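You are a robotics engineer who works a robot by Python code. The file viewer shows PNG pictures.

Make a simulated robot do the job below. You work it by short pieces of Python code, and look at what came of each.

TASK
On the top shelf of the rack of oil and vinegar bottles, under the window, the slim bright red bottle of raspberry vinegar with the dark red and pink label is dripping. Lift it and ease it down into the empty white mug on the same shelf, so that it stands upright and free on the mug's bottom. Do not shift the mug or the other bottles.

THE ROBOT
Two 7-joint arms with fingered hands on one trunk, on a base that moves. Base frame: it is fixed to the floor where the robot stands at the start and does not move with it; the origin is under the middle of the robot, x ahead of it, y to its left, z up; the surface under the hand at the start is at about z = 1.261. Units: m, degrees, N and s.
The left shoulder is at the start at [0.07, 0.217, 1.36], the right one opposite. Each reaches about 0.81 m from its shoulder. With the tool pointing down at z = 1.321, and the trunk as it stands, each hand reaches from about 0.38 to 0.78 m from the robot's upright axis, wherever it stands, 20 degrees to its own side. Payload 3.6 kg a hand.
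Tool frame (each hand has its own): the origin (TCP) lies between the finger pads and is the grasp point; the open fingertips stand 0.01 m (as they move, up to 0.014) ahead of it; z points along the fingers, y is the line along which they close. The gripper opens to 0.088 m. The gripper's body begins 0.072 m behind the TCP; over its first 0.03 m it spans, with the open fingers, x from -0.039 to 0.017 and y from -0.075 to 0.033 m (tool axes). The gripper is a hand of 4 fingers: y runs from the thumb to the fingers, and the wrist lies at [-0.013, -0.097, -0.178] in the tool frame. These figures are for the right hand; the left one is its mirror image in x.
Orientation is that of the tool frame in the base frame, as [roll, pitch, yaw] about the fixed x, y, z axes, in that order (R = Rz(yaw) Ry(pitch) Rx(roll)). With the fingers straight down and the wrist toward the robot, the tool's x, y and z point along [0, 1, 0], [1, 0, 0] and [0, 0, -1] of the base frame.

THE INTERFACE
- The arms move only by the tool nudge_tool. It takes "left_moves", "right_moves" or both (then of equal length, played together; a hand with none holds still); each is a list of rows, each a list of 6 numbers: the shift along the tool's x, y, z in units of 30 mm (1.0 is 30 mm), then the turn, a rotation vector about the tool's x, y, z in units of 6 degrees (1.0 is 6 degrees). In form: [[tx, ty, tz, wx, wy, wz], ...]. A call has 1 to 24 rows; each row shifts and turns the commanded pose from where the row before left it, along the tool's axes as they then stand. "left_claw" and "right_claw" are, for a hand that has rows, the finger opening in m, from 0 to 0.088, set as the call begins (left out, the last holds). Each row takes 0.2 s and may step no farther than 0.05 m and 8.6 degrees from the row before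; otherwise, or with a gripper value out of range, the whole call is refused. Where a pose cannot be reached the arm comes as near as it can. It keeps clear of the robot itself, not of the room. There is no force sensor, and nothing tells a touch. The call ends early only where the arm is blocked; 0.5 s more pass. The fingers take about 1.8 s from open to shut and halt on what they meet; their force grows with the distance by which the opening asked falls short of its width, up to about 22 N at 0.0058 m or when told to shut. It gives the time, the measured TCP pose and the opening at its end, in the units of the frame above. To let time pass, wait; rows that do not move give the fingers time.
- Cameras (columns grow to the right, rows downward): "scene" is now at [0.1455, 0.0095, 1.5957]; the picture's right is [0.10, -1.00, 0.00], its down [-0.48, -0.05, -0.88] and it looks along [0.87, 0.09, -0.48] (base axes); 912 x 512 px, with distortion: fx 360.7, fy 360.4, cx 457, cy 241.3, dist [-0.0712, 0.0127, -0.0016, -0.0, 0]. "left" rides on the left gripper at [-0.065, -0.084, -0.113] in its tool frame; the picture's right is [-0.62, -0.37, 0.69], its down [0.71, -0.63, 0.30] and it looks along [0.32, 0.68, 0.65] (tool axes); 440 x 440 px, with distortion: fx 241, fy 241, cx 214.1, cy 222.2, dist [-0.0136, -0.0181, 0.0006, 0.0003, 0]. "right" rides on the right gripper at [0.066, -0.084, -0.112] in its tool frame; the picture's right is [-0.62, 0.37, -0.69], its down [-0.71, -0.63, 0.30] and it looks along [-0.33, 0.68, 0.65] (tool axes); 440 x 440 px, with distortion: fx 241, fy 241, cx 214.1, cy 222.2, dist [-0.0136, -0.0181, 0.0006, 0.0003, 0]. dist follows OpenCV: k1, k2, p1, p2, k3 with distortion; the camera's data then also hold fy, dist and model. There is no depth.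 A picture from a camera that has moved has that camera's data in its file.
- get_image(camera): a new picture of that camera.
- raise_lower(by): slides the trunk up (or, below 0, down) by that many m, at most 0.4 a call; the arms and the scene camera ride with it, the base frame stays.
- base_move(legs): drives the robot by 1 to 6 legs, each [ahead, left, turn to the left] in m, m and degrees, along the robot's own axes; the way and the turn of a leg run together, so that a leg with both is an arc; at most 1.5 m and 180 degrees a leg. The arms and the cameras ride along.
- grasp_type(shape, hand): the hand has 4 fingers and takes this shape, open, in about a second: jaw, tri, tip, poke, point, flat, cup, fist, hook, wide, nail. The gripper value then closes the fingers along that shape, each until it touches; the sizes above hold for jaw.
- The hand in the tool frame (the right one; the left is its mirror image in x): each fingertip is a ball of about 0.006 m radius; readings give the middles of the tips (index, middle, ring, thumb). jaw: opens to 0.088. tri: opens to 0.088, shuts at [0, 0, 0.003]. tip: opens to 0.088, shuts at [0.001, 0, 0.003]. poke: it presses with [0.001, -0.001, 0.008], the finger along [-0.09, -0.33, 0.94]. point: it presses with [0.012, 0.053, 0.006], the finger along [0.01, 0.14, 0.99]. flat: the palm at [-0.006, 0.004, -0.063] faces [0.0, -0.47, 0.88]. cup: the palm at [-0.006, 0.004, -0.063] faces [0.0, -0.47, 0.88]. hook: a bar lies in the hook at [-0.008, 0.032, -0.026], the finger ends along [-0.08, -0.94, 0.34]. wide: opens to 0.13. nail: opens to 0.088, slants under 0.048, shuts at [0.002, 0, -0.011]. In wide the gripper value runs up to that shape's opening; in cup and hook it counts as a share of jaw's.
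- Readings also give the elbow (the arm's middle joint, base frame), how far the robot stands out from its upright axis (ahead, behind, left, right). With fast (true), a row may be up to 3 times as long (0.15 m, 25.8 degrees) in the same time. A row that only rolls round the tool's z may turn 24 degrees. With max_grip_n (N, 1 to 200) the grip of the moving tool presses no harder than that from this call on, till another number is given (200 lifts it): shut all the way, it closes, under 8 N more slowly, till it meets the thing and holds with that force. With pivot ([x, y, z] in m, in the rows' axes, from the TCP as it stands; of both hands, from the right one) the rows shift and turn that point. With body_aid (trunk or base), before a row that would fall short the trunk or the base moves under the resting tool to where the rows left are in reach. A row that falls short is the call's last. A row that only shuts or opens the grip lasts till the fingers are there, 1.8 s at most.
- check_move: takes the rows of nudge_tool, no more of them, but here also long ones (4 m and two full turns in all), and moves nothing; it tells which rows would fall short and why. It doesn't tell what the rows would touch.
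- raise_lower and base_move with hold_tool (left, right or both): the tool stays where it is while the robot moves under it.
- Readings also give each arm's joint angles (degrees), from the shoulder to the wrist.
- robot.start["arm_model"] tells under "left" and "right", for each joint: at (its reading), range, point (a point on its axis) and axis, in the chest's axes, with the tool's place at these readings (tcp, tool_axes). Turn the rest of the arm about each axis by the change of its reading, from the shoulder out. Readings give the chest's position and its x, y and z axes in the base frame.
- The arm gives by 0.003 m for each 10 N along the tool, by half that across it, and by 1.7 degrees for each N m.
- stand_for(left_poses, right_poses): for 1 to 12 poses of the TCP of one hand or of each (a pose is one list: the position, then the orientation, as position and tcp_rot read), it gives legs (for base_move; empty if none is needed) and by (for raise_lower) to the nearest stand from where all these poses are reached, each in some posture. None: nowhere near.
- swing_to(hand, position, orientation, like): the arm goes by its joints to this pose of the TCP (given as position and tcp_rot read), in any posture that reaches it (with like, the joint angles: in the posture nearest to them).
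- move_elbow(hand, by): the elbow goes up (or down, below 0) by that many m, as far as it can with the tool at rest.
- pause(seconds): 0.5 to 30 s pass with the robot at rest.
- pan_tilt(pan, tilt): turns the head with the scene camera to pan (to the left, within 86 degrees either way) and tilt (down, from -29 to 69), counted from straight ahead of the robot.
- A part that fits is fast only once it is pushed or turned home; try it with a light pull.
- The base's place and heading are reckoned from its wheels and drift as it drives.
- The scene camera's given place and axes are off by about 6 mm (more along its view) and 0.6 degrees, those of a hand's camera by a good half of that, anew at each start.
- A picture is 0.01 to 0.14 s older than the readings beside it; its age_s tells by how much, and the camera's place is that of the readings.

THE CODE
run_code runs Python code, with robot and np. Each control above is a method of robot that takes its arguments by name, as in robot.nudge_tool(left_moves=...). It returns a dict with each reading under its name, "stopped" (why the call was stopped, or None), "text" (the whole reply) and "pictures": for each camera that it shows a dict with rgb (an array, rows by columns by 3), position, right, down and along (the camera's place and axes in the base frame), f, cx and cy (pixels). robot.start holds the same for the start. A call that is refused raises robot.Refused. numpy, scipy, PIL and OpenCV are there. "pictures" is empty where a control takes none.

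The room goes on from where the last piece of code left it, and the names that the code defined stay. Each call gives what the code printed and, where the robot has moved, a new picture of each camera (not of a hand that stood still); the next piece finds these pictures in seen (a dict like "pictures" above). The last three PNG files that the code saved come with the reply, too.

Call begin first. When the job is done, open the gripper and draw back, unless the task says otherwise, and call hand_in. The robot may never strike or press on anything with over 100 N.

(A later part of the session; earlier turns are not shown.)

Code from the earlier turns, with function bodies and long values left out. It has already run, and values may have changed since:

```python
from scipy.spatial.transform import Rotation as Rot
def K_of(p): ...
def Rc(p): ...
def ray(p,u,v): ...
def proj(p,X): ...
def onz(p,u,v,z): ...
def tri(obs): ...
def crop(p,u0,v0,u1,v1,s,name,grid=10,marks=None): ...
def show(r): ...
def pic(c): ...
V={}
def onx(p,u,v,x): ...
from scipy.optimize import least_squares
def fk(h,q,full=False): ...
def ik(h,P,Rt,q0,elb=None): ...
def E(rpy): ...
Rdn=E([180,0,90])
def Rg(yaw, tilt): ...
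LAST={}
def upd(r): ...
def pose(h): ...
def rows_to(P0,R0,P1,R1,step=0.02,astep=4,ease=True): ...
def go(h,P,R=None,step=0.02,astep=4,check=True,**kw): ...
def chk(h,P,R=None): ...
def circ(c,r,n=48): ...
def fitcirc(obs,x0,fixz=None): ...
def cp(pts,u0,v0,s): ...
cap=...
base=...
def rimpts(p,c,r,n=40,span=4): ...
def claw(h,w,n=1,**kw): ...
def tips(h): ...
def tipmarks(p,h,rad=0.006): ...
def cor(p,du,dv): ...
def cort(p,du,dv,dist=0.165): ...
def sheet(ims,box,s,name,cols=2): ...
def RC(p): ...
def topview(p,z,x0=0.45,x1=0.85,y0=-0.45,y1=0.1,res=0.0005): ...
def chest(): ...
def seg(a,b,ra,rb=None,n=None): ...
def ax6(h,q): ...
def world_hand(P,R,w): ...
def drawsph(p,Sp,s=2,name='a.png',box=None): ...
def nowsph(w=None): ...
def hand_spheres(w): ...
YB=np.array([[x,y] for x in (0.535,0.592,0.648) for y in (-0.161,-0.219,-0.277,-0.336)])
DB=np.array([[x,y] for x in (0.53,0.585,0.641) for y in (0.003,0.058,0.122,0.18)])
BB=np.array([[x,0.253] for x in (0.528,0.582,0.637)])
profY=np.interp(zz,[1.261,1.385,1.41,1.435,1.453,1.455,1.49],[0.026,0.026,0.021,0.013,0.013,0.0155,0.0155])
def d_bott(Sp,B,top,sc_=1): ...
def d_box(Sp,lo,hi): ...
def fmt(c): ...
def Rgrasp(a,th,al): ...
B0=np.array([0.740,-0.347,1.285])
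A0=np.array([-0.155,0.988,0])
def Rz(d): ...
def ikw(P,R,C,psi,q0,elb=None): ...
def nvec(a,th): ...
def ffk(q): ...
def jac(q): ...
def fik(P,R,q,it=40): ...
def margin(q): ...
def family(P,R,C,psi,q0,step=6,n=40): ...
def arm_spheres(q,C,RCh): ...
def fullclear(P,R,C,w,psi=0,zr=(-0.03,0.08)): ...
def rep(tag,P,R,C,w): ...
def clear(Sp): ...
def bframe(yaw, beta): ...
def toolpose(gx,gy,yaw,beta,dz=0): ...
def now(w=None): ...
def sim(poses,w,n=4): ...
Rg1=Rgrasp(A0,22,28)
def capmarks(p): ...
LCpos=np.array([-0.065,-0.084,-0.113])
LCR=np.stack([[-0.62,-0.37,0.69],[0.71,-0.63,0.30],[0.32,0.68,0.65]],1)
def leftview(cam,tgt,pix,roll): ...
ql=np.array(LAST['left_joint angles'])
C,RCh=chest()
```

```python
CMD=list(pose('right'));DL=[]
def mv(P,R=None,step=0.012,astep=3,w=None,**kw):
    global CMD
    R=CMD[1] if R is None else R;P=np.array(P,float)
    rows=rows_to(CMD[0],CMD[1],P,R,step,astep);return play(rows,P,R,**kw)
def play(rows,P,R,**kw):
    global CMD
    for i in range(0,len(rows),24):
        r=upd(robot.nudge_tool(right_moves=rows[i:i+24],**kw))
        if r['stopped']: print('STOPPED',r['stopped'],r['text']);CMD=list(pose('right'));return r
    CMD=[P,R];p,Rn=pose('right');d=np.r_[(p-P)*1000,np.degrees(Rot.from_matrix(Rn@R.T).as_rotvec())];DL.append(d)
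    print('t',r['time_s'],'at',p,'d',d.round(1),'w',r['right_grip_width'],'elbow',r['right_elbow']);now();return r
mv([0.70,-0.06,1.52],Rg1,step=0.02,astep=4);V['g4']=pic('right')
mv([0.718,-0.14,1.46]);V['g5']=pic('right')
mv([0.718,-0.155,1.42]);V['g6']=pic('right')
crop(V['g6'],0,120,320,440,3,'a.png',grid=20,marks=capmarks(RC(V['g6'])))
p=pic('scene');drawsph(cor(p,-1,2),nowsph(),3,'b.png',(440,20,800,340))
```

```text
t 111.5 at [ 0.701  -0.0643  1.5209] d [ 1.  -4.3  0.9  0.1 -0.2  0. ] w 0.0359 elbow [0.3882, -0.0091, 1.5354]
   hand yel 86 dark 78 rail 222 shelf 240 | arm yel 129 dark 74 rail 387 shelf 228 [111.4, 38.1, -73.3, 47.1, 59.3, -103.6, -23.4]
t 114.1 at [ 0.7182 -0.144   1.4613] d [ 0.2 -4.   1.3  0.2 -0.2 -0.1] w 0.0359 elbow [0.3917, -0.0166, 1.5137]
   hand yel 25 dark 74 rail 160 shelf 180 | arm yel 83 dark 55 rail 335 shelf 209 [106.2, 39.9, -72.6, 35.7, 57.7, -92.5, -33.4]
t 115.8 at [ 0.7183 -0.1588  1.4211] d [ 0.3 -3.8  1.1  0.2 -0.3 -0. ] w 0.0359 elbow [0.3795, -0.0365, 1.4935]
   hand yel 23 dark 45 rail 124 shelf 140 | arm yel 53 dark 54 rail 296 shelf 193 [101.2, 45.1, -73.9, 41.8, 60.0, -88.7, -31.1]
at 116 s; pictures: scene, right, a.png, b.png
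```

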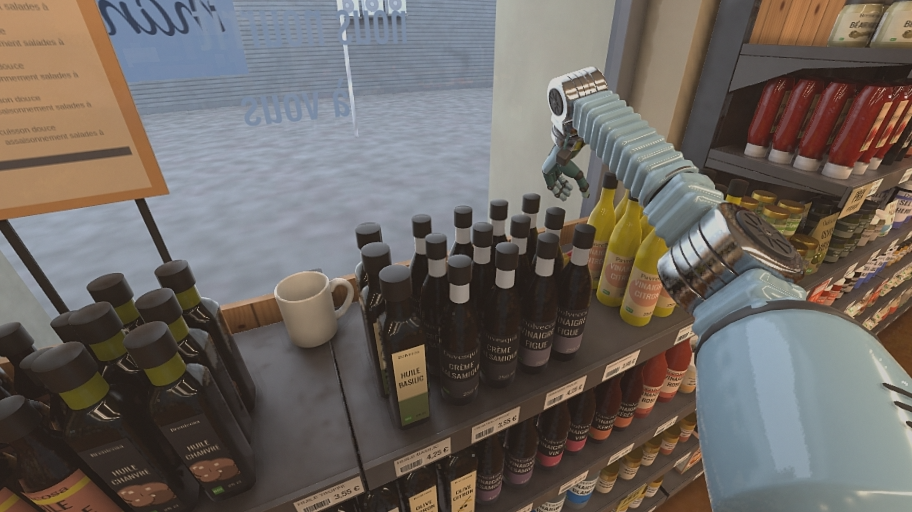

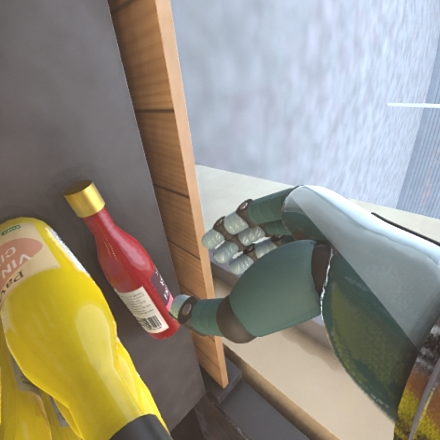

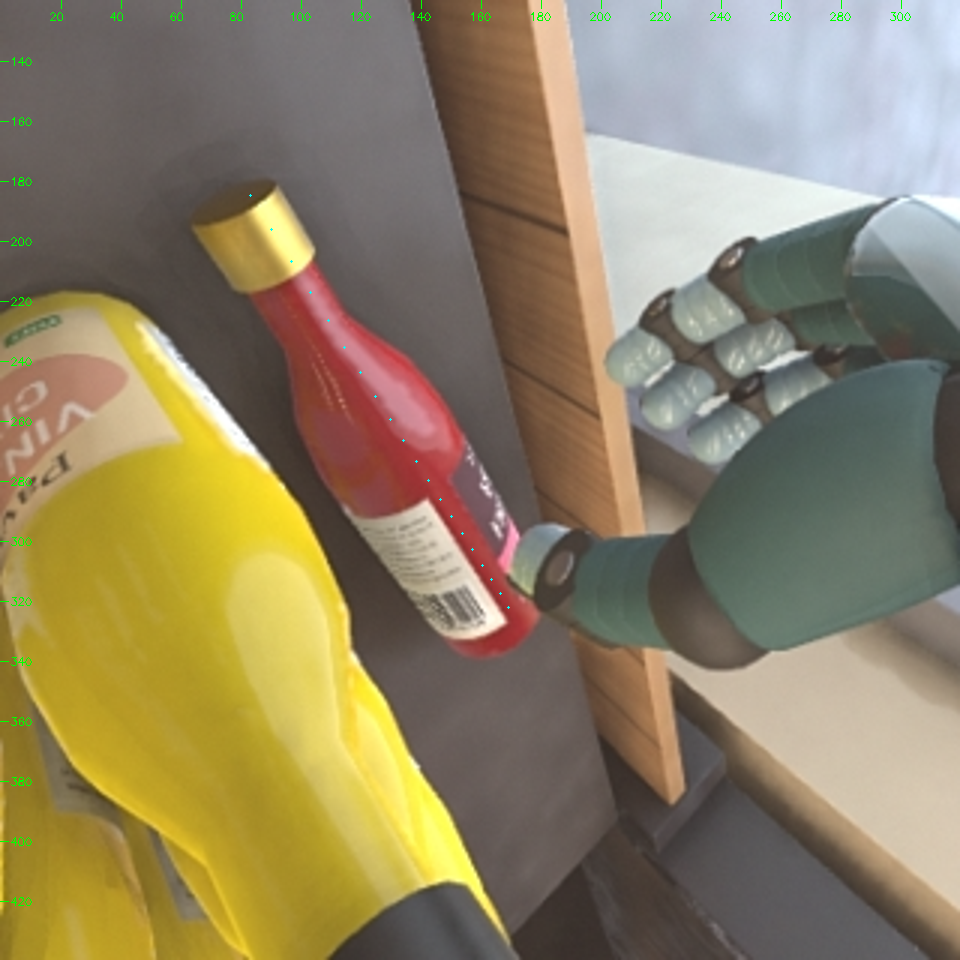

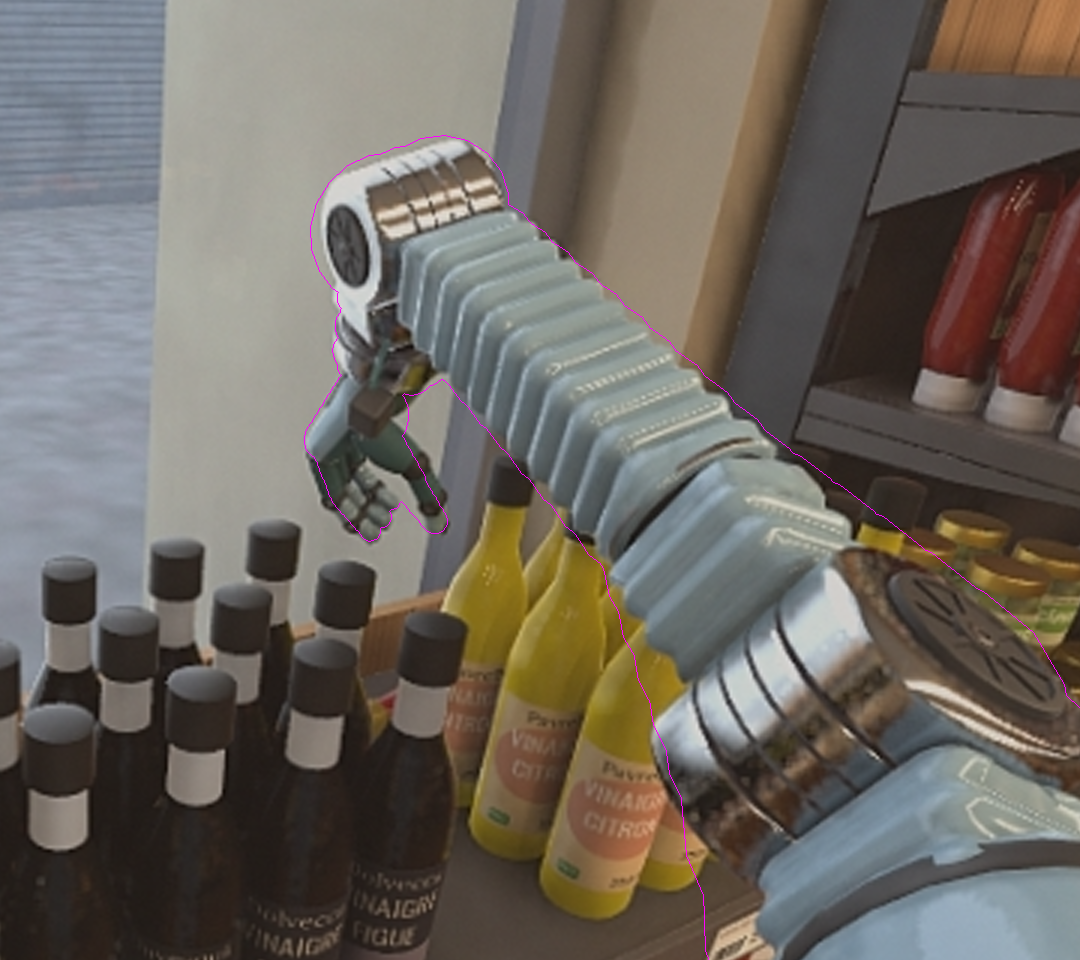

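```python
crop(V['g3'],80,280,320,440,5,'a.png');crop(V['g4'],0,180,260,440,5,'b.png');crop(V['g6'],0,160,260,440,5,'c.png')
```

```text
at 116 s; pictures: a.png, b.png, c.png
```

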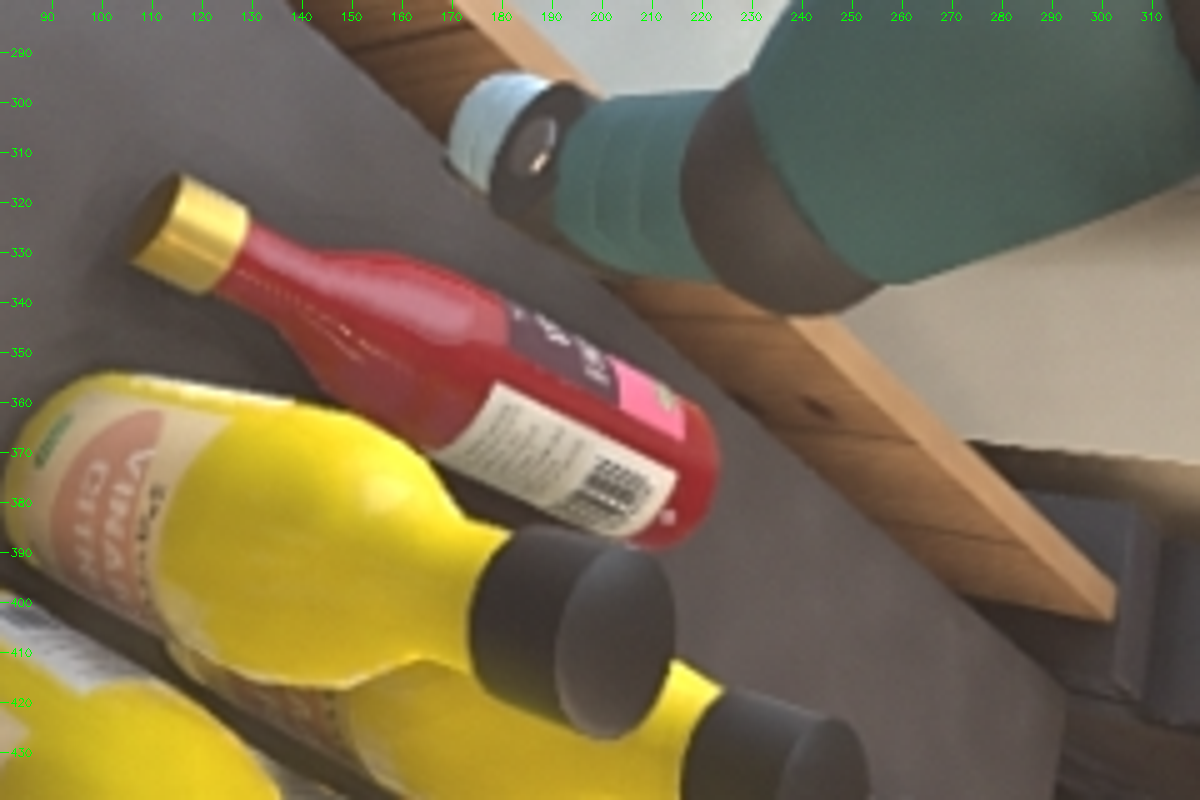

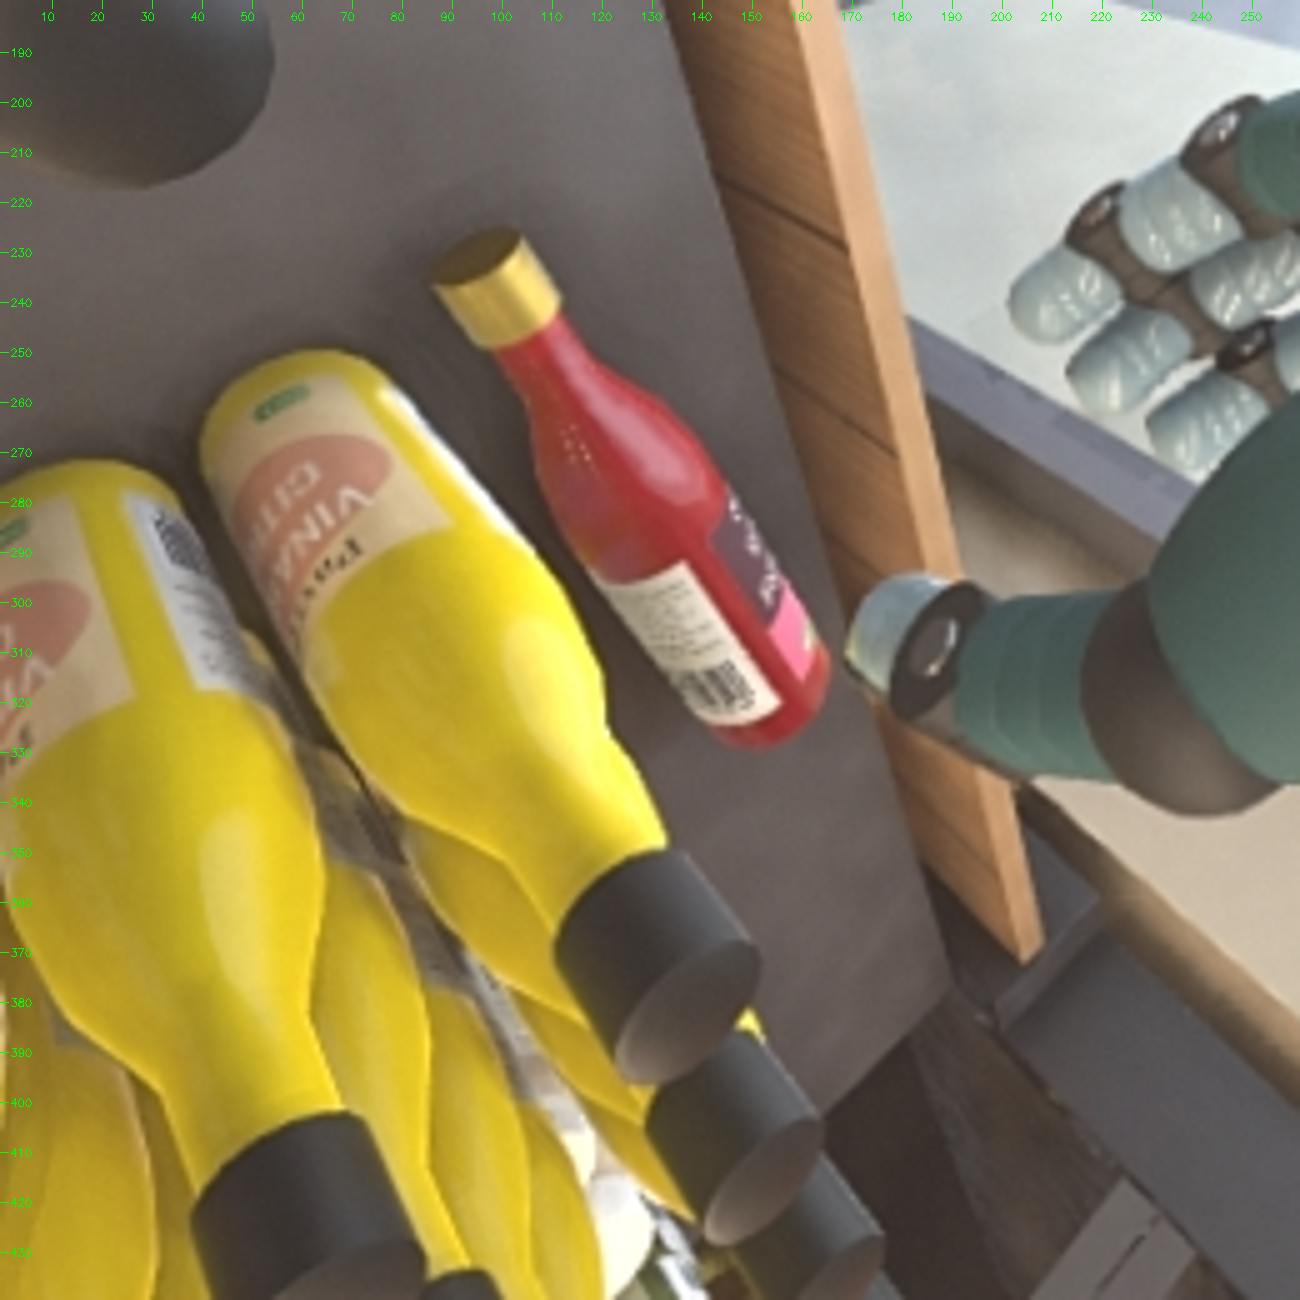

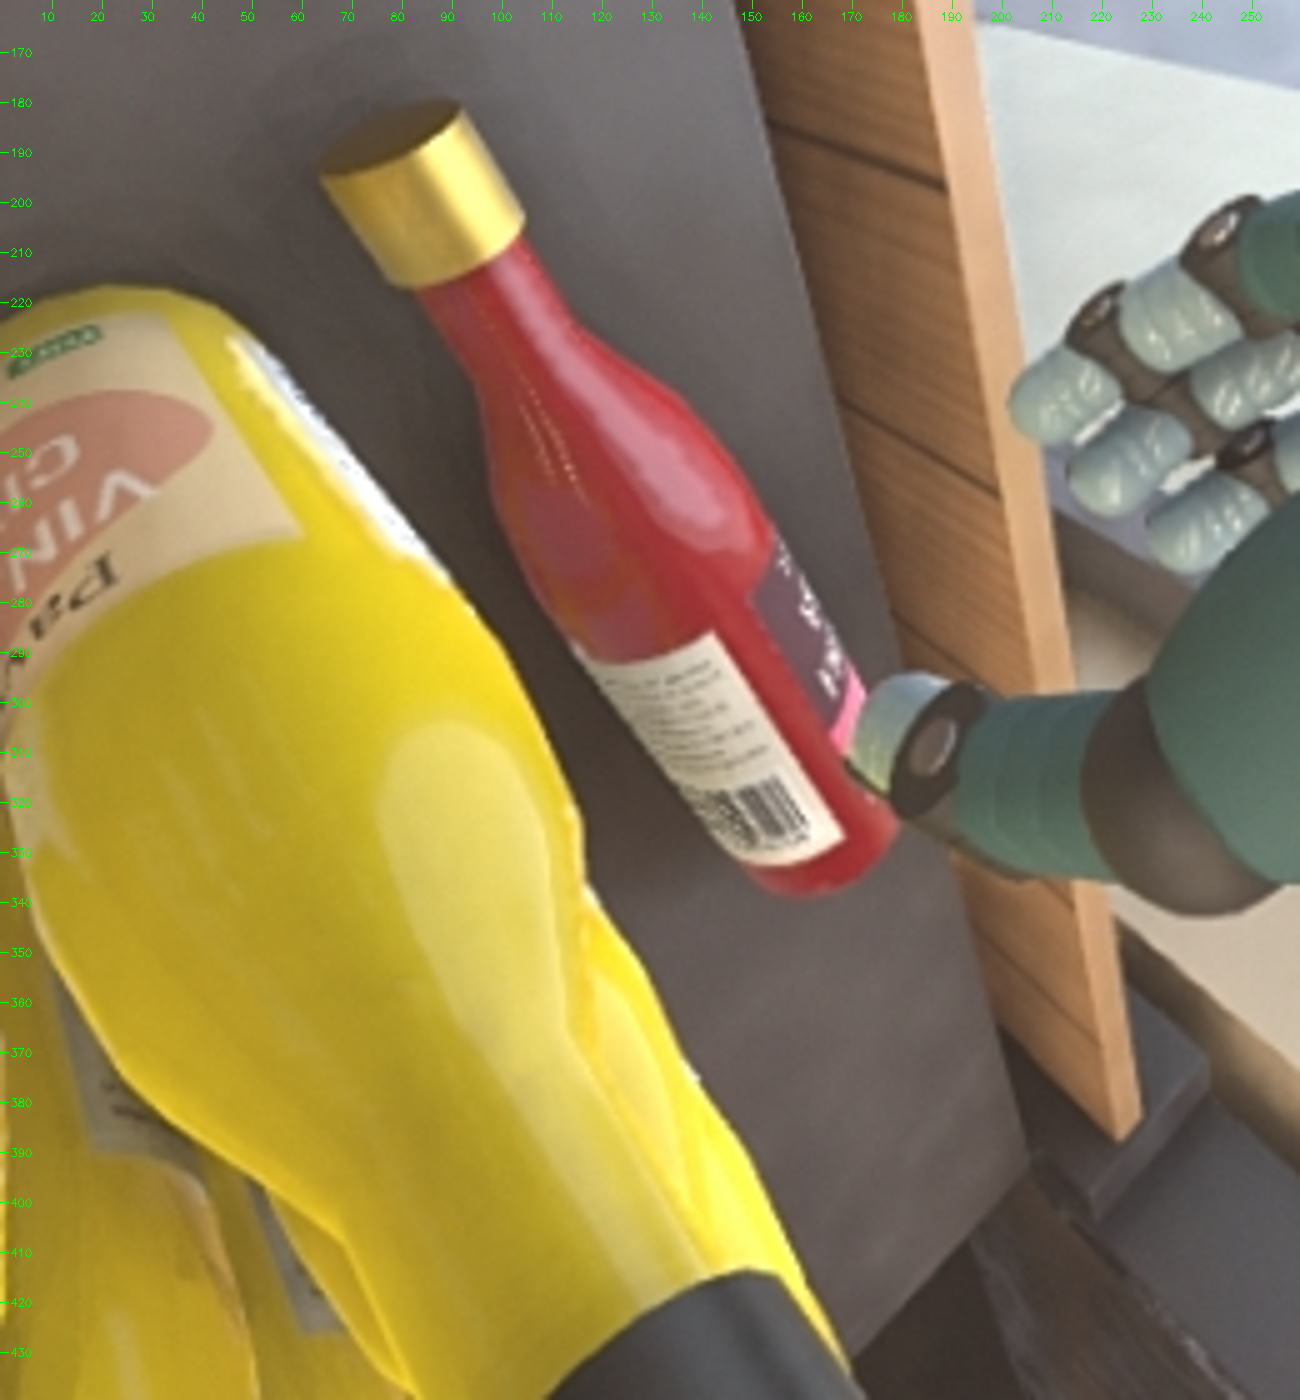

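```python
OB={}
def addo(k,u0,v0,s,**f):
    for n,(x,y) in f.items(): OB.setdefault(n,[]).append((k,u0+x/s-.5,v0+y/s-.5))
addo('g3',80,280,5,capend=(156,221),lab1=(498,382),lab2=(677,473),panel=(1113,621),corner=(1065,688),ycap=(615,645),ylt=(232,418))
addo('g4',0,180,5,capend=(478,256),lab1=(685,562),lab2=(780,704),panel=(1024,963),corner=(950,988),ycap=(688,1012),ylt=(454,526),ylb=(345,376),sA=(848,251),sB=(893,452))
addo('g6',0,160,5,capend=(390,139),lab1=(713,632),lab2=(845,837),panel=(1120,1142),corner=(1029,1157),ylt=(306,538),ylb=(168,317),sA=(945,186),sB=(999,496))
addo('g1',0,120,4,capend=(646,862),lab1=(871,977),lab2=(988,1040),ylt=(746,1016),dcap=(563,795),sA=(708,591))
addo('g2',0,120,4,capend=(597,630),dcap=(475,325),sA=(787,529))
addo('g3',0,120,4,sA=(542,513),sB=(695,661))
def apply(p,x,dp=np.zeros(6)):
    R=Rc(p);q=dict(p);R2=Rot.from_rotvec(np.radians(dp[3:6])).as_matrix()@R@Rot.from_rotvec(np.radians(x[3:6])).as_matrix()
    q['position']=p['position']+R@x[:3]/1000+dp[:3]/1000;q['right'],q['down'],q['along']=R2.T;return q
names=list(OB);views=['g1','g2','g3','g4','g6']
X0=np.array([tri([(RC(V[k]),u,v) for k,u,v in OB[n]])[0] for n in names])
pf=V['g6'];Xf=pf['position']+Rc(pf)@np.array([-0.002,0.018,0.165]);uf=proj(pf,Xf)[0]+[-0.8,5.3]
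def res(z):
    x=z[:6];dp=z[6:36].reshape(5,6);X=X0+z[36:].reshape(-1,3)/1000;cams={k:apply(V[k],x,dp[i]) for i,k in enumerate(views)};e=[]
    for i,n in enumerate(names):
        for k,u,v in OB[n]: e+=list((proj(cams[k],X[i])[0]-[u,v])/0.6)
    e+=list((proj(apply(pf,x),Xf)[0]-uf)/0.8);e+=list(x/[3,3,5,.35,.35,.35]);e+=list((dp/[1.3,1.3,1.,.15,.15,.15]).ravel())
    e+=[(X[names.index('corner')][2]-1.261)/0.002,(X[names.index('capend')][2]-1.285)/0.0015]
    return np.array(e)
s=least_squares(res,np.zeros(36+3*len(names)),diff_step=None,x_scale=1.0);XC=s.x[:6];print(XC,np.sqrt(np.mean(s.fun**2)));print(s.x[6:36].reshape(5,6).round(1))
F=dict(zip(names,X0+s.x[36:].reshape(-1,3)/1000))
for n in names: print(n,F[n])
print('orig cap',fitcirc([(apply(a,XC),b) for a,b in cap],[0.73,-0.304,1.49,0.013]),fitcirc([(apply(a,XC),b) for a,b in base],[0.73,-0.304,1.263,0.025],1.263))
```

```text
[  8.4526 -12.0116 -50.1328  -0.4905  -1.4657  -0.8644] 8.180782729261127
[[ -6.   -6.5  -1.1   0.7  -0.9  -1.2]
 [  5.3   6.9   1.2   0.6   0.2   0.7]
 [ -3.5 -13.8   0.5  -0.1  -0.7  -0.5]
 [ -2.9   6.6  -1.9  -0.6  -0.3   0.4]
 [  7.1   6.9   1.3  -0.9   1.8   0.3]]
capend [ 0.6743 -0.1096  1.2854]
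lab1 [ 0.7196 -0.3351  1.2074]
lab2 [ 0.7264 -0.4175  1.2461]
panel [ 0.8008 -0.7195  1.2854]
corner [ 0.7616 -0.7216  1.2599]
ycap [ 0.6178 -0.2136  1.4648]
ylt [ 0.6317 -0.1708  1.3123]
ylb [ 0.6276 -0.1123  1.3024]
sA [ 0.7486 -0.0968  1.3723]
sB [ 0.7081 -0.1195  1.4447]
dcap [0.5888 0.0352 1.5548]
orig cap (array([ 0.7042, -0.2847,  1.5251,  0.0128]), np.float64(1.0573981536070671)) (array([ 0.7046, -0.2895,  1.2634,  0.0247]), np.float64(0.9281306844555676))
at 116 s; pictures: none, as the robot has not moved
```

```python
for n in names: print(n,[o[0] for o in OB[n]],*tri([(RC(V[k]),u,v) for k,u,v in OB[n]]))
for n in ('sA','sB'):
    for k,u,v in OB[n]: print(n,k,onz(RC(V[k]),u,v,1.29))
```

```text
capend ['g3', 'g4', 'g6', 'g1', 'g2'] [ 0.6993 -0.1227  1.2887] [0.0012 0.0007 0.0004 0.001  0.0007]
lab1 ['g3', 'g4', 'g6', 'g1'] [ 0.7143 -0.2372  1.3116] [0.0006 0.0007 0.0001 0.    ]
lab2 ['g3', 'g4', 'g6', 'g1'] [ 0.7264 -0.3193  1.3123] [0.0006 0.001  0.0005 0.0008]
panel ['g3', 'g4', 'g6'] [ 0.806  -0.6408  1.2907] [0.0006 0.0012 0.0007]
corner ['g3', 'g4', 'g6'] [ 0.7775 -0.6631  1.2572] [0.0019 0.0041 0.0025]
ycap ['g3', 'g4'] [ 0.6433 -0.1632  1.4813] [0.0003 0.0003]
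ylt ['g3', 'g4', 'g6', 'g1'] [ 0.6571 -0.1391  1.3681] [0.0008 0.0006 0.0007 0.0005]
ylb ['g4', 'g6'] [ 0.6582 -0.1399  1.2834] [0.0004 0.0004]
sA ['g4', 'g6', 'g1', 'g2', 'g3'] [ 0.6962 -0.0545  1.4678] [0.0136 0.0291 0.0493 0.0417 0.0205]
sB ['g4', 'g6', 'g3'] [ 0.6994 -0.0929  1.4736] [0.0074 0.0178 0.0107]
dcap ['g1', 'g2'] [0.6395 0.0049 1.4781] [0.0003 0.0003]
sA g4 [ 0.8077 -0.1787  1.29  ]
sA g6 [ 0.8099 -0.1774  1.29  ]
sA g1 [ 0.8107 -0.0814  1.29  ]
sA g2 [ 0.8087 -0.1745  1.29  ]
sA g3 [ 0.8102 -0.0804  1.29  ]
sB g4 [ 0.8054 -0.2694  1.29  ]
sB g6 [ 0.8085 -0.2736  1.29  ]
sB g3 [ 0.8084 -0.1761  1.29  ]
at 116 s; pictures: none, as the robot has not moved
```

```python
A_=OB.pop('sA');B_=OB.pop('sB')
OB['s1']=[o for o in A_ if o[0] in('g1','g3')];OB['s2']=[o for o in A_ if o[0] in('g4','g6','g2')]+[o for o in B_ if o[0]=='g3'];OB['s3']=[o for o in B_ if o[0]!='g3']
OB['corner']=[o for o in OB['corner'] if o[0]!='g4']
names=list(OB);X0=np.array([tri([(RC(V[k]),u,v) for k,u,v in OB[n]])[0] for n in names])
def res(z):
    x=z[:6];dp=z[6:36].reshape(5,6);X=X0+z[36:].reshape(-1,3)/1000;cams={k:apply(V[k],x,dp[i]) for i,k in enumerate(views)};e=[]
    for i,n in enumerate(names):
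        for k,u,v in OB[n]: e+=list((proj(cams[k],X[i])[0]-[u,v])/0.6)
    e+=list((proj(apply(pf,x),Xf)[0]-uf)/0.8);e+=list(x/[3,3,5,.35,.35,.35]);e+=list((dp/[1.3,1.3,1.,.15,.15,.15]).ravel())
    e+=[(X[names.index('capend')][2]-1.286)/0.003]
    return np.array(e)
s=least_squares(res,np.zeros(36+3*len(names)));XC=s.x[:6];print(XC,np.sqrt(np.mean(s.fun**2)));print(s.x[6:36].reshape(5,6).round(1))
F=dict(zip(names,X0+s.x[36:].reshape(-1,3)/1000))
for n in names: print(n,F[n])
print('orig cap',fitcirc([(apply(a,XC),b) for a,b in cap],[0.73,-0.304,1.49,0.013]),fitcirc([(apply(a,XC),b) for a,b in base],[0.73,-0.304,1.263,0.025],1.263))
```

```text
[ 0.3566 -3.0867  3.0478  0.0289  0.0415  0.0128] 0.37182911522251966
[[ 0.5 -0.1 -0.2  0.1  0.   0. ]
 [-0.6  0.   0.1 -0.1 -0.  -0. ]
 [ 0.1 -0.   0.2  0.  -0.  -0. ]
 [ 0.2  0.   0.  -0.  -0.   0. ]
 [-0.1  0.1 -0.3  0.   0.  -0. ]]
capend [ 0.698  -0.1229  1.2876]
lab1 [ 0.7134 -0.2388  1.3101]
lab2 [ 0.7257 -0.3216  1.3111]
panel [ 0.806  -0.6456  1.2899]
corner [ 0.7805 -0.675   1.2516]
ycap [ 0.6416 -0.1634  1.4825]
ylt [ 0.6556 -0.1391  1.3683]
ylb [ 0.6564 -0.137   1.2892]
dcap [0.6378 0.0053 1.4784]
s1 [ 0.807  -0.0792  1.2941]
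s2 [ 0.8023 -0.172   1.2992]
s3 [ 0.8023 -0.2658  1.2971]
orig cap (array([ 0.7335, -0.303 ,  1.4911,  0.0125]), np.float64(0.3832561388289861)) (array([ 0.7357, -0.304 ,  1.2616,  0.0229]), np.float64(0.41033497480040065))
at 116 s; pictures: none, as the robot has not moved
```

```python
def RC(p): return apply(p,XC)
YB=YB+[-0.005,-0.0015];DB=DB+[-0.003,0.002];BB=BB+[-0.003,0.0];profY=np.where(profY>0.02,profY*0.027/0.026,profY)
A0=np.array([-np.sin(np.radians(8.5)),np.cos(np.radians(8.5)),0]);LB_=0.228;B0=np.array([0.698,-0.123,1.2865])-LB_*A0
CMD[0]=CMD[0]+np.array([0.3,-3.9,1.1])/1000
Rg1=Rgrasp(A0,22,28);G0=B0+0.194*A0;print(G0)
PG1=G0+0.003*nvec(A0,22)+[0.005,0.0005,0];print(PG1)
sim([(PG1+[0.005,0,0.09],Rg1),(PG1+[0.003,0,0.045],Rg1),(PG1+[0.001,0,0.02],Rg1),(PG1,Rg1)],0.036)
mv(PG1+[0.005,0,0.09],Rg1);mv(PG1+[0.003,0,0.048],Rg1,step=0.008)
def botmarks(p,B,A):
    prof=[(0,.0235),(0.13,.0235),(0.18,.0105),(0.203,.0125),(0.228,.0125)];h=np.cross(A,[0,0,1.]) if abs(A[2])<0.9 else np.cross(A,[0,1.,0]);h/=np.linalg.norm(h);n=np.cross(A,h);an=np.linspace(0,6.283,36,endpoint=False)
    return np.vstack([proj(p,B+s*A+r*(np.outer(np.cos(an),h)+np.outer(np.sin(an),n))) for s,r in prof])
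p=pic('right');V['g7']=p;crop(p,40,140,320,440,4,'a.png',grid=20,marks=np.vstack([botmarks(RC(p),B0,A0),tipmarks(RC(p),'right')]))
p=pic('scene');crop(p,480,100,760,340,4,'b.png',grid=20)
```

```text
[ 0.703  -0.1566  1.2865]
[ 0.7069 -0.1563  1.2837]
[ 0.712 -0.156  1.374] e0 hand yel 11 dark 22 rail 91 shelf 93 | arm yel 27 dark 49 rail 256 shelf 177 [ 95.  52. -74.  53.  61. -86. -25.] elb [ 0.363 -0.061  1.468]
[ 0.71  -0.156  1.329] e0 hand yel 9 dark 22 rail 67 shelf 48 | arm yel 15 dark 45 rail 218 shelf 161 [ 90.  55. -75.  58.  62. -82. -22.] elb [ 0.354 -0.071  1.45 ]
[ 0.708 -0.156  1.304] e0 hand yel 7 dark 15 rail 55 shelf 23 | arm yel 14 dark 36 rail 198 shelf 151 [ 87.  56. -75.  60.  62. -80. -20.] elb [ 0.349 -0.075  1.441]
[ 0.707 -0.156  1.284] e0 hand yel 6 dark 11 rail 49 shelf 3 | arm yel 13 dark 35 rail 183 shelf 143 [ 85.  57. -76.  61.  62. -78. -19.] elb [ 0.346 -0.077  1.435]
t 117.6 at [ 0.7129 -0.1562  1.3746] d [ 1.   0.1  0.9  0.1 -0.2  0.4] w 0.0359 elbow [0.3645, -0.0602, 1.4695]
   hand yel 12 dark 23 rail 91 shelf 94 | arm yel 27 dark 49 rail 256 shelf 175 [94.3, 51.6, -73.0, 53.0, 60.8, -86.2, -25.4]
t 119.8 at [ 0.7096 -0.1556  1.3289] d [-0.3  0.7 -2.8  0.1 -0.2  0.5] w 0.0359 elbow [0.3518, -0.0702, 1.4502]
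   hand yel 9 dark 22 rail 67 shelf 48 | arm yel 15 dark 45 rail 220 shelf 160 [88.6, 55.0, -72.7, 58.7, 61.0, -82.6, -21.9]
at 120 s; pictures: scene, right, a.png, b.png
```

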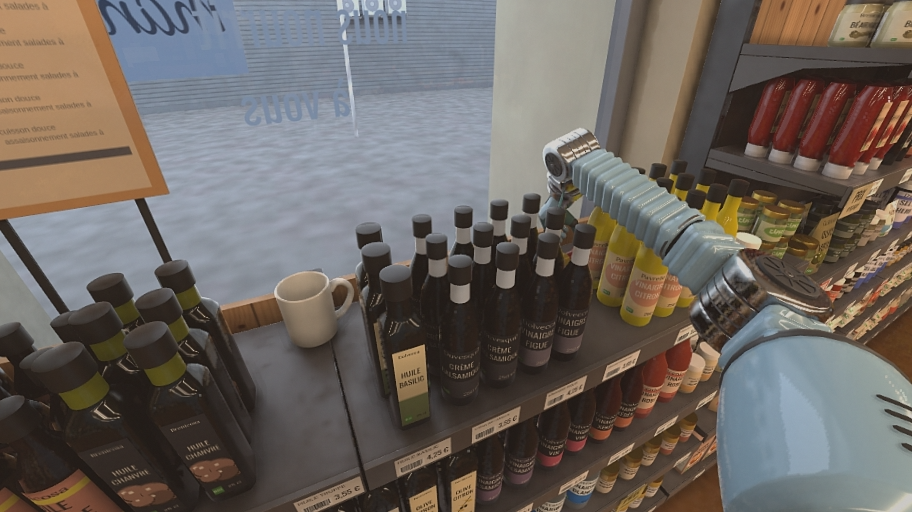

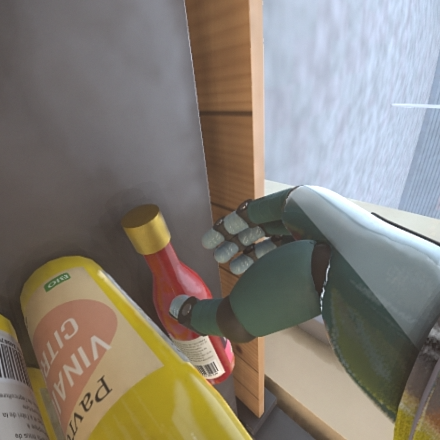

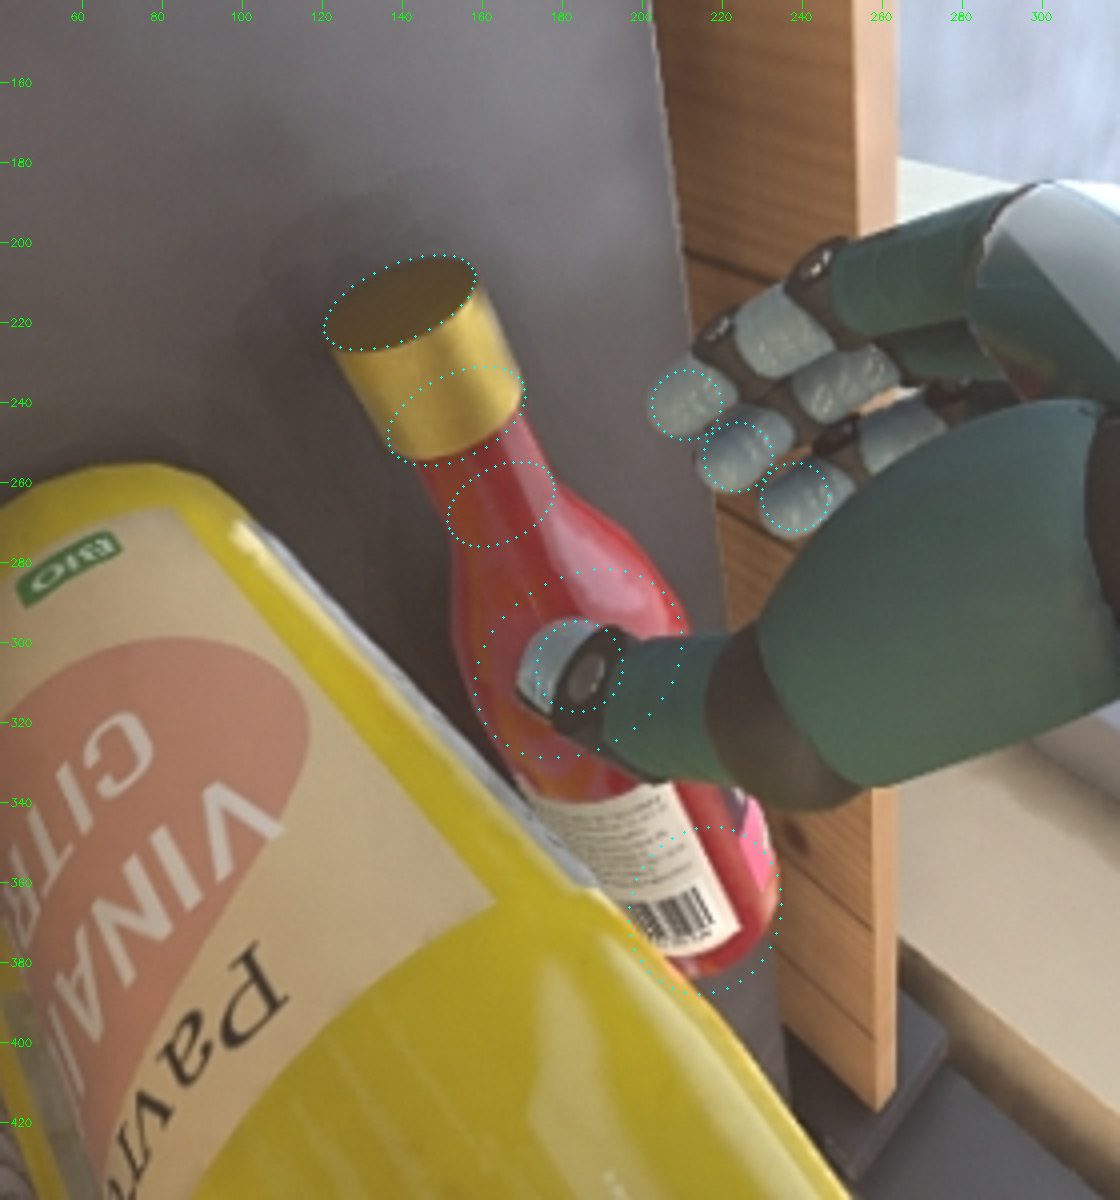

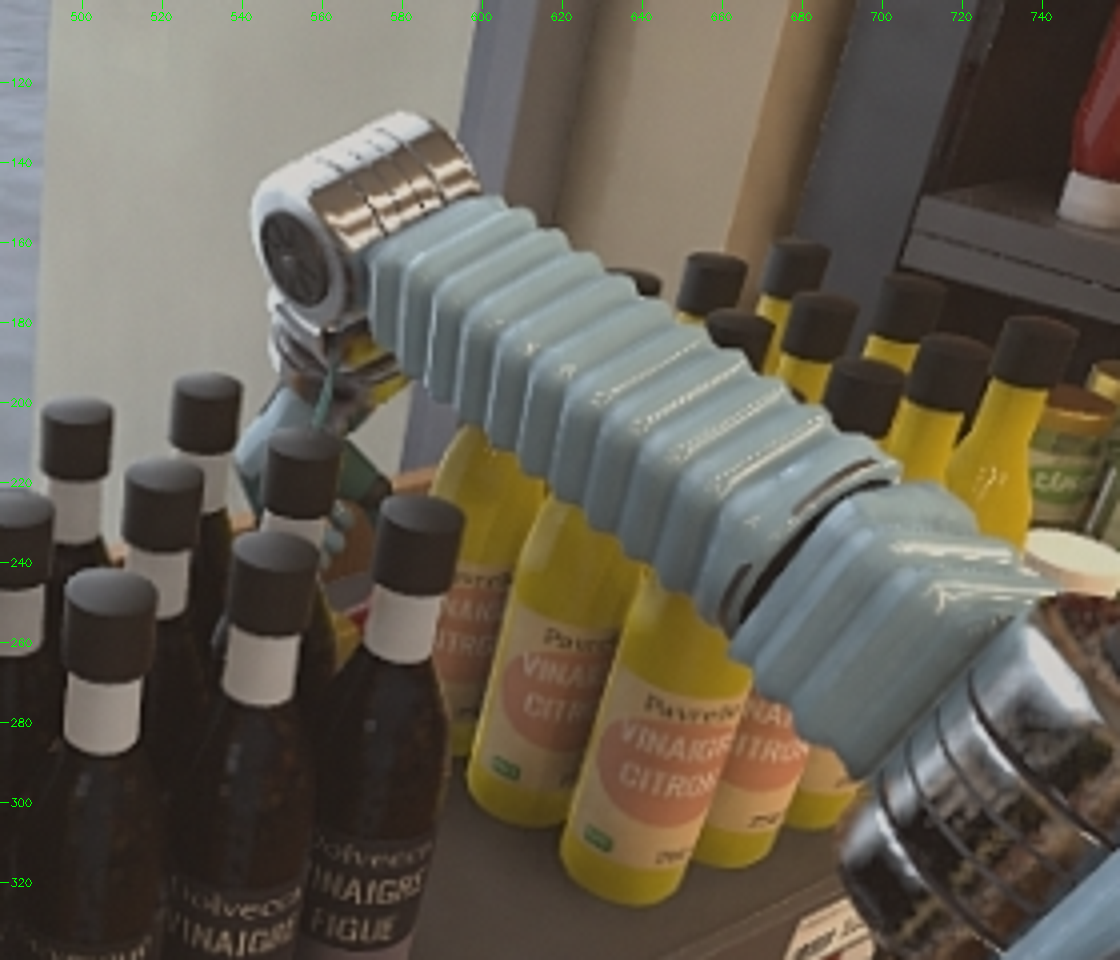

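```python
def ymarks(p): return proj(p,np.array([F['ylt'],F['ylb']]))
mv(PG1+[0.001,0,0.02],Rg1,step=0.006)
p=pic('right');V['g8']=p;crop(p,80,170,320,440,4,'a.png',grid=20,marks=np.vstack([botmarks(RC(p),B0,A0),tipmarks(RC(p),'right'),ymarks(RC(p))]))
p=pic('scene');V['s12']=p;crop(p,480,100,760,340,4,'b.png',grid=20)
```

```text
t 121.6 at [ 0.7085 -0.1567  1.3025] d [ 0.6 -0.4 -1.2  0.1 -0.2  0.4] w 0.0359 elbow [0.3484, -0.0765, 1.4381]
   hand yel 8 dark 16 rail 54 shelf 22 | arm yel 13 dark 37 rail 198 shelf 150 [85.2, 56.1, -72.8, 60.3, 60.9, -79.9, -20.3]
at 122 s; pictures: scene, right, a.png, b.png
```

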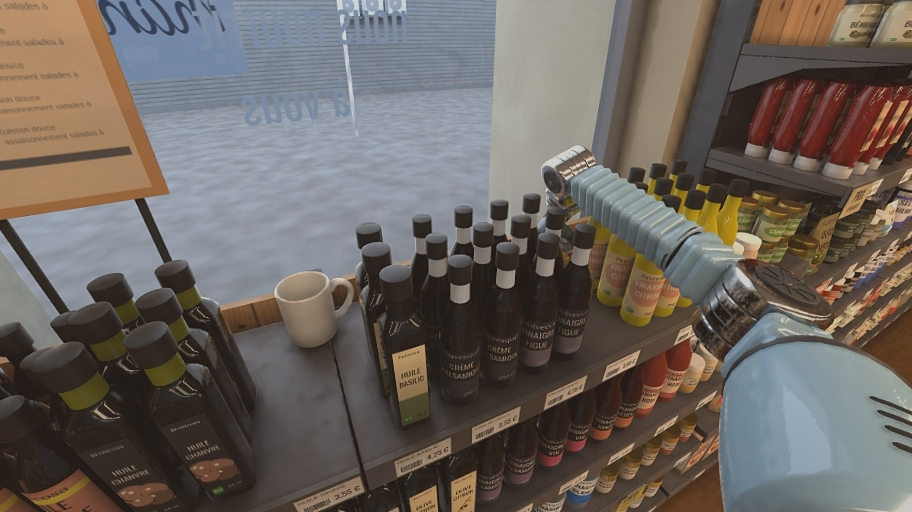

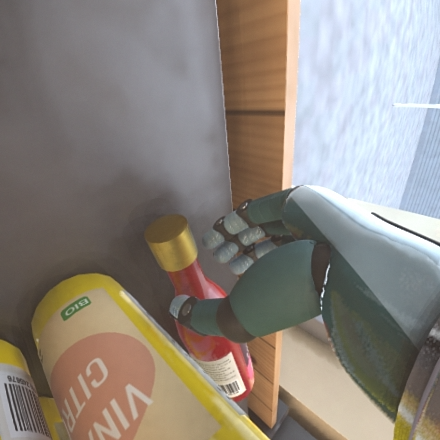

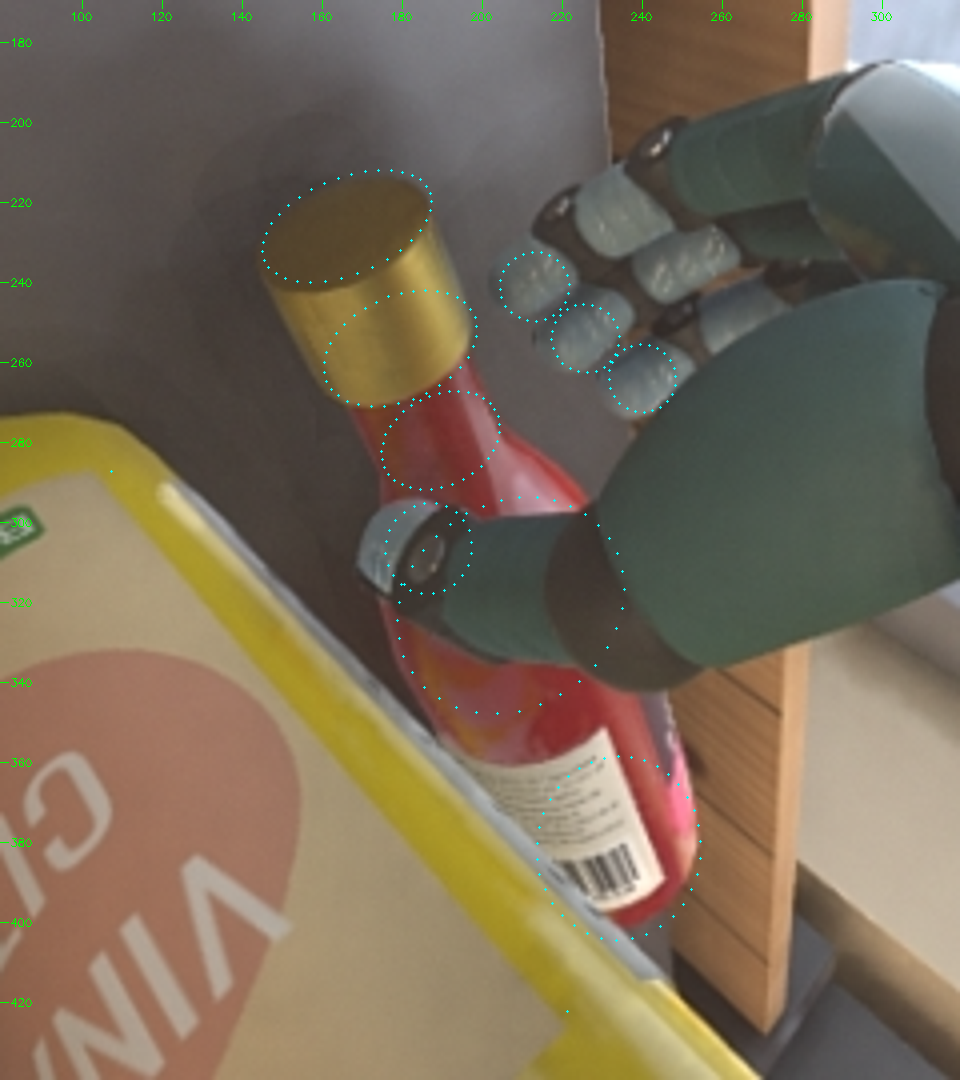

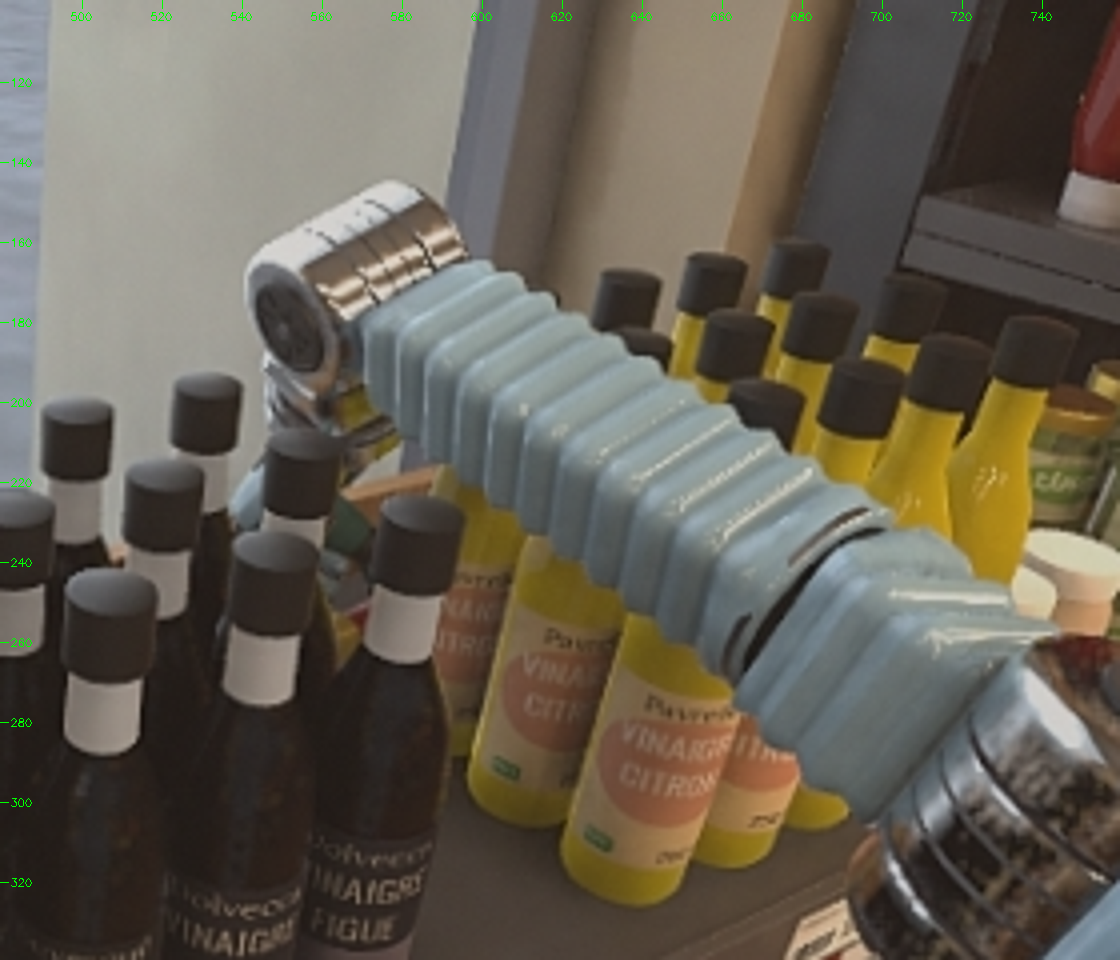

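```python
mv(PG1,Rg1,step=0.005)
p=pic('right');V['g9']=p;ims=[p['rgb']]
claw('right',0.028,2);claw('right',0.022,2);ims.append(pic('right')['rgb'])
claw('right',0.015,4,max_grip_n=10);p=pic('right');V['g10']=p;ims.append(p['rgb'])
upd(robot.pause(seconds=2));print(LAST['right_grip_width'],LAST['right_fingertips']);ims.append(pic('right')['rgb'])
sheet(ims,(130,180,310,430),3,'a.png')
```

```text
t 123.5 at [ 0.7059 -0.1559  1.284 ] d [-1.   0.4  0.3  0.1 -0.2  0.4] w 0.0359 elbow [0.3466, -0.0742, 1.4307]
   hand yel 5 dark 11 rail 50 shelf 3 | arm yel 12 dark 36 rail 183 shelf 141 [82.8, 56.8, -72.9, 61.3, 60.8, -77.9, -19.2]
right width 0.0287 [[0.0058, 0.0207, 0.0031], [-0.0089, 0.0197, 0.0029], [-0.0238, 0.0198, -0.0001], [-0.0005, -0.0204, 0.003]] [0.706, -0.1557, 1.2842] None
right width 0.0219 [[0.0048, 0.0159, 0.0033], [-0.0099, 0.0168, 0.003], [-0.0228, 0.015, 0.0007], [-0.0002, -0.0158, 0.0016]] [0.7063, -0.1558, 1.2839] None
right width 0.0207 [[0.0048, 0.0159, 0.0033], [-0.0099, 0.0168, 0.003], [-0.0231, 0.0151, -0.0001], [-0.0002, -0.0158, 0.0016]] [0.7061, -0.1559, 1.284] None
0.0207 [[0.0048, 0.0159, 0.0033], [-0.0099, 0.0168, 0.003], [-0.0231, 0.0151, -0.0001], [0.0005, -0.0153, 0.0018]]
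at 129 s; pictures: scene, right, a.png
```

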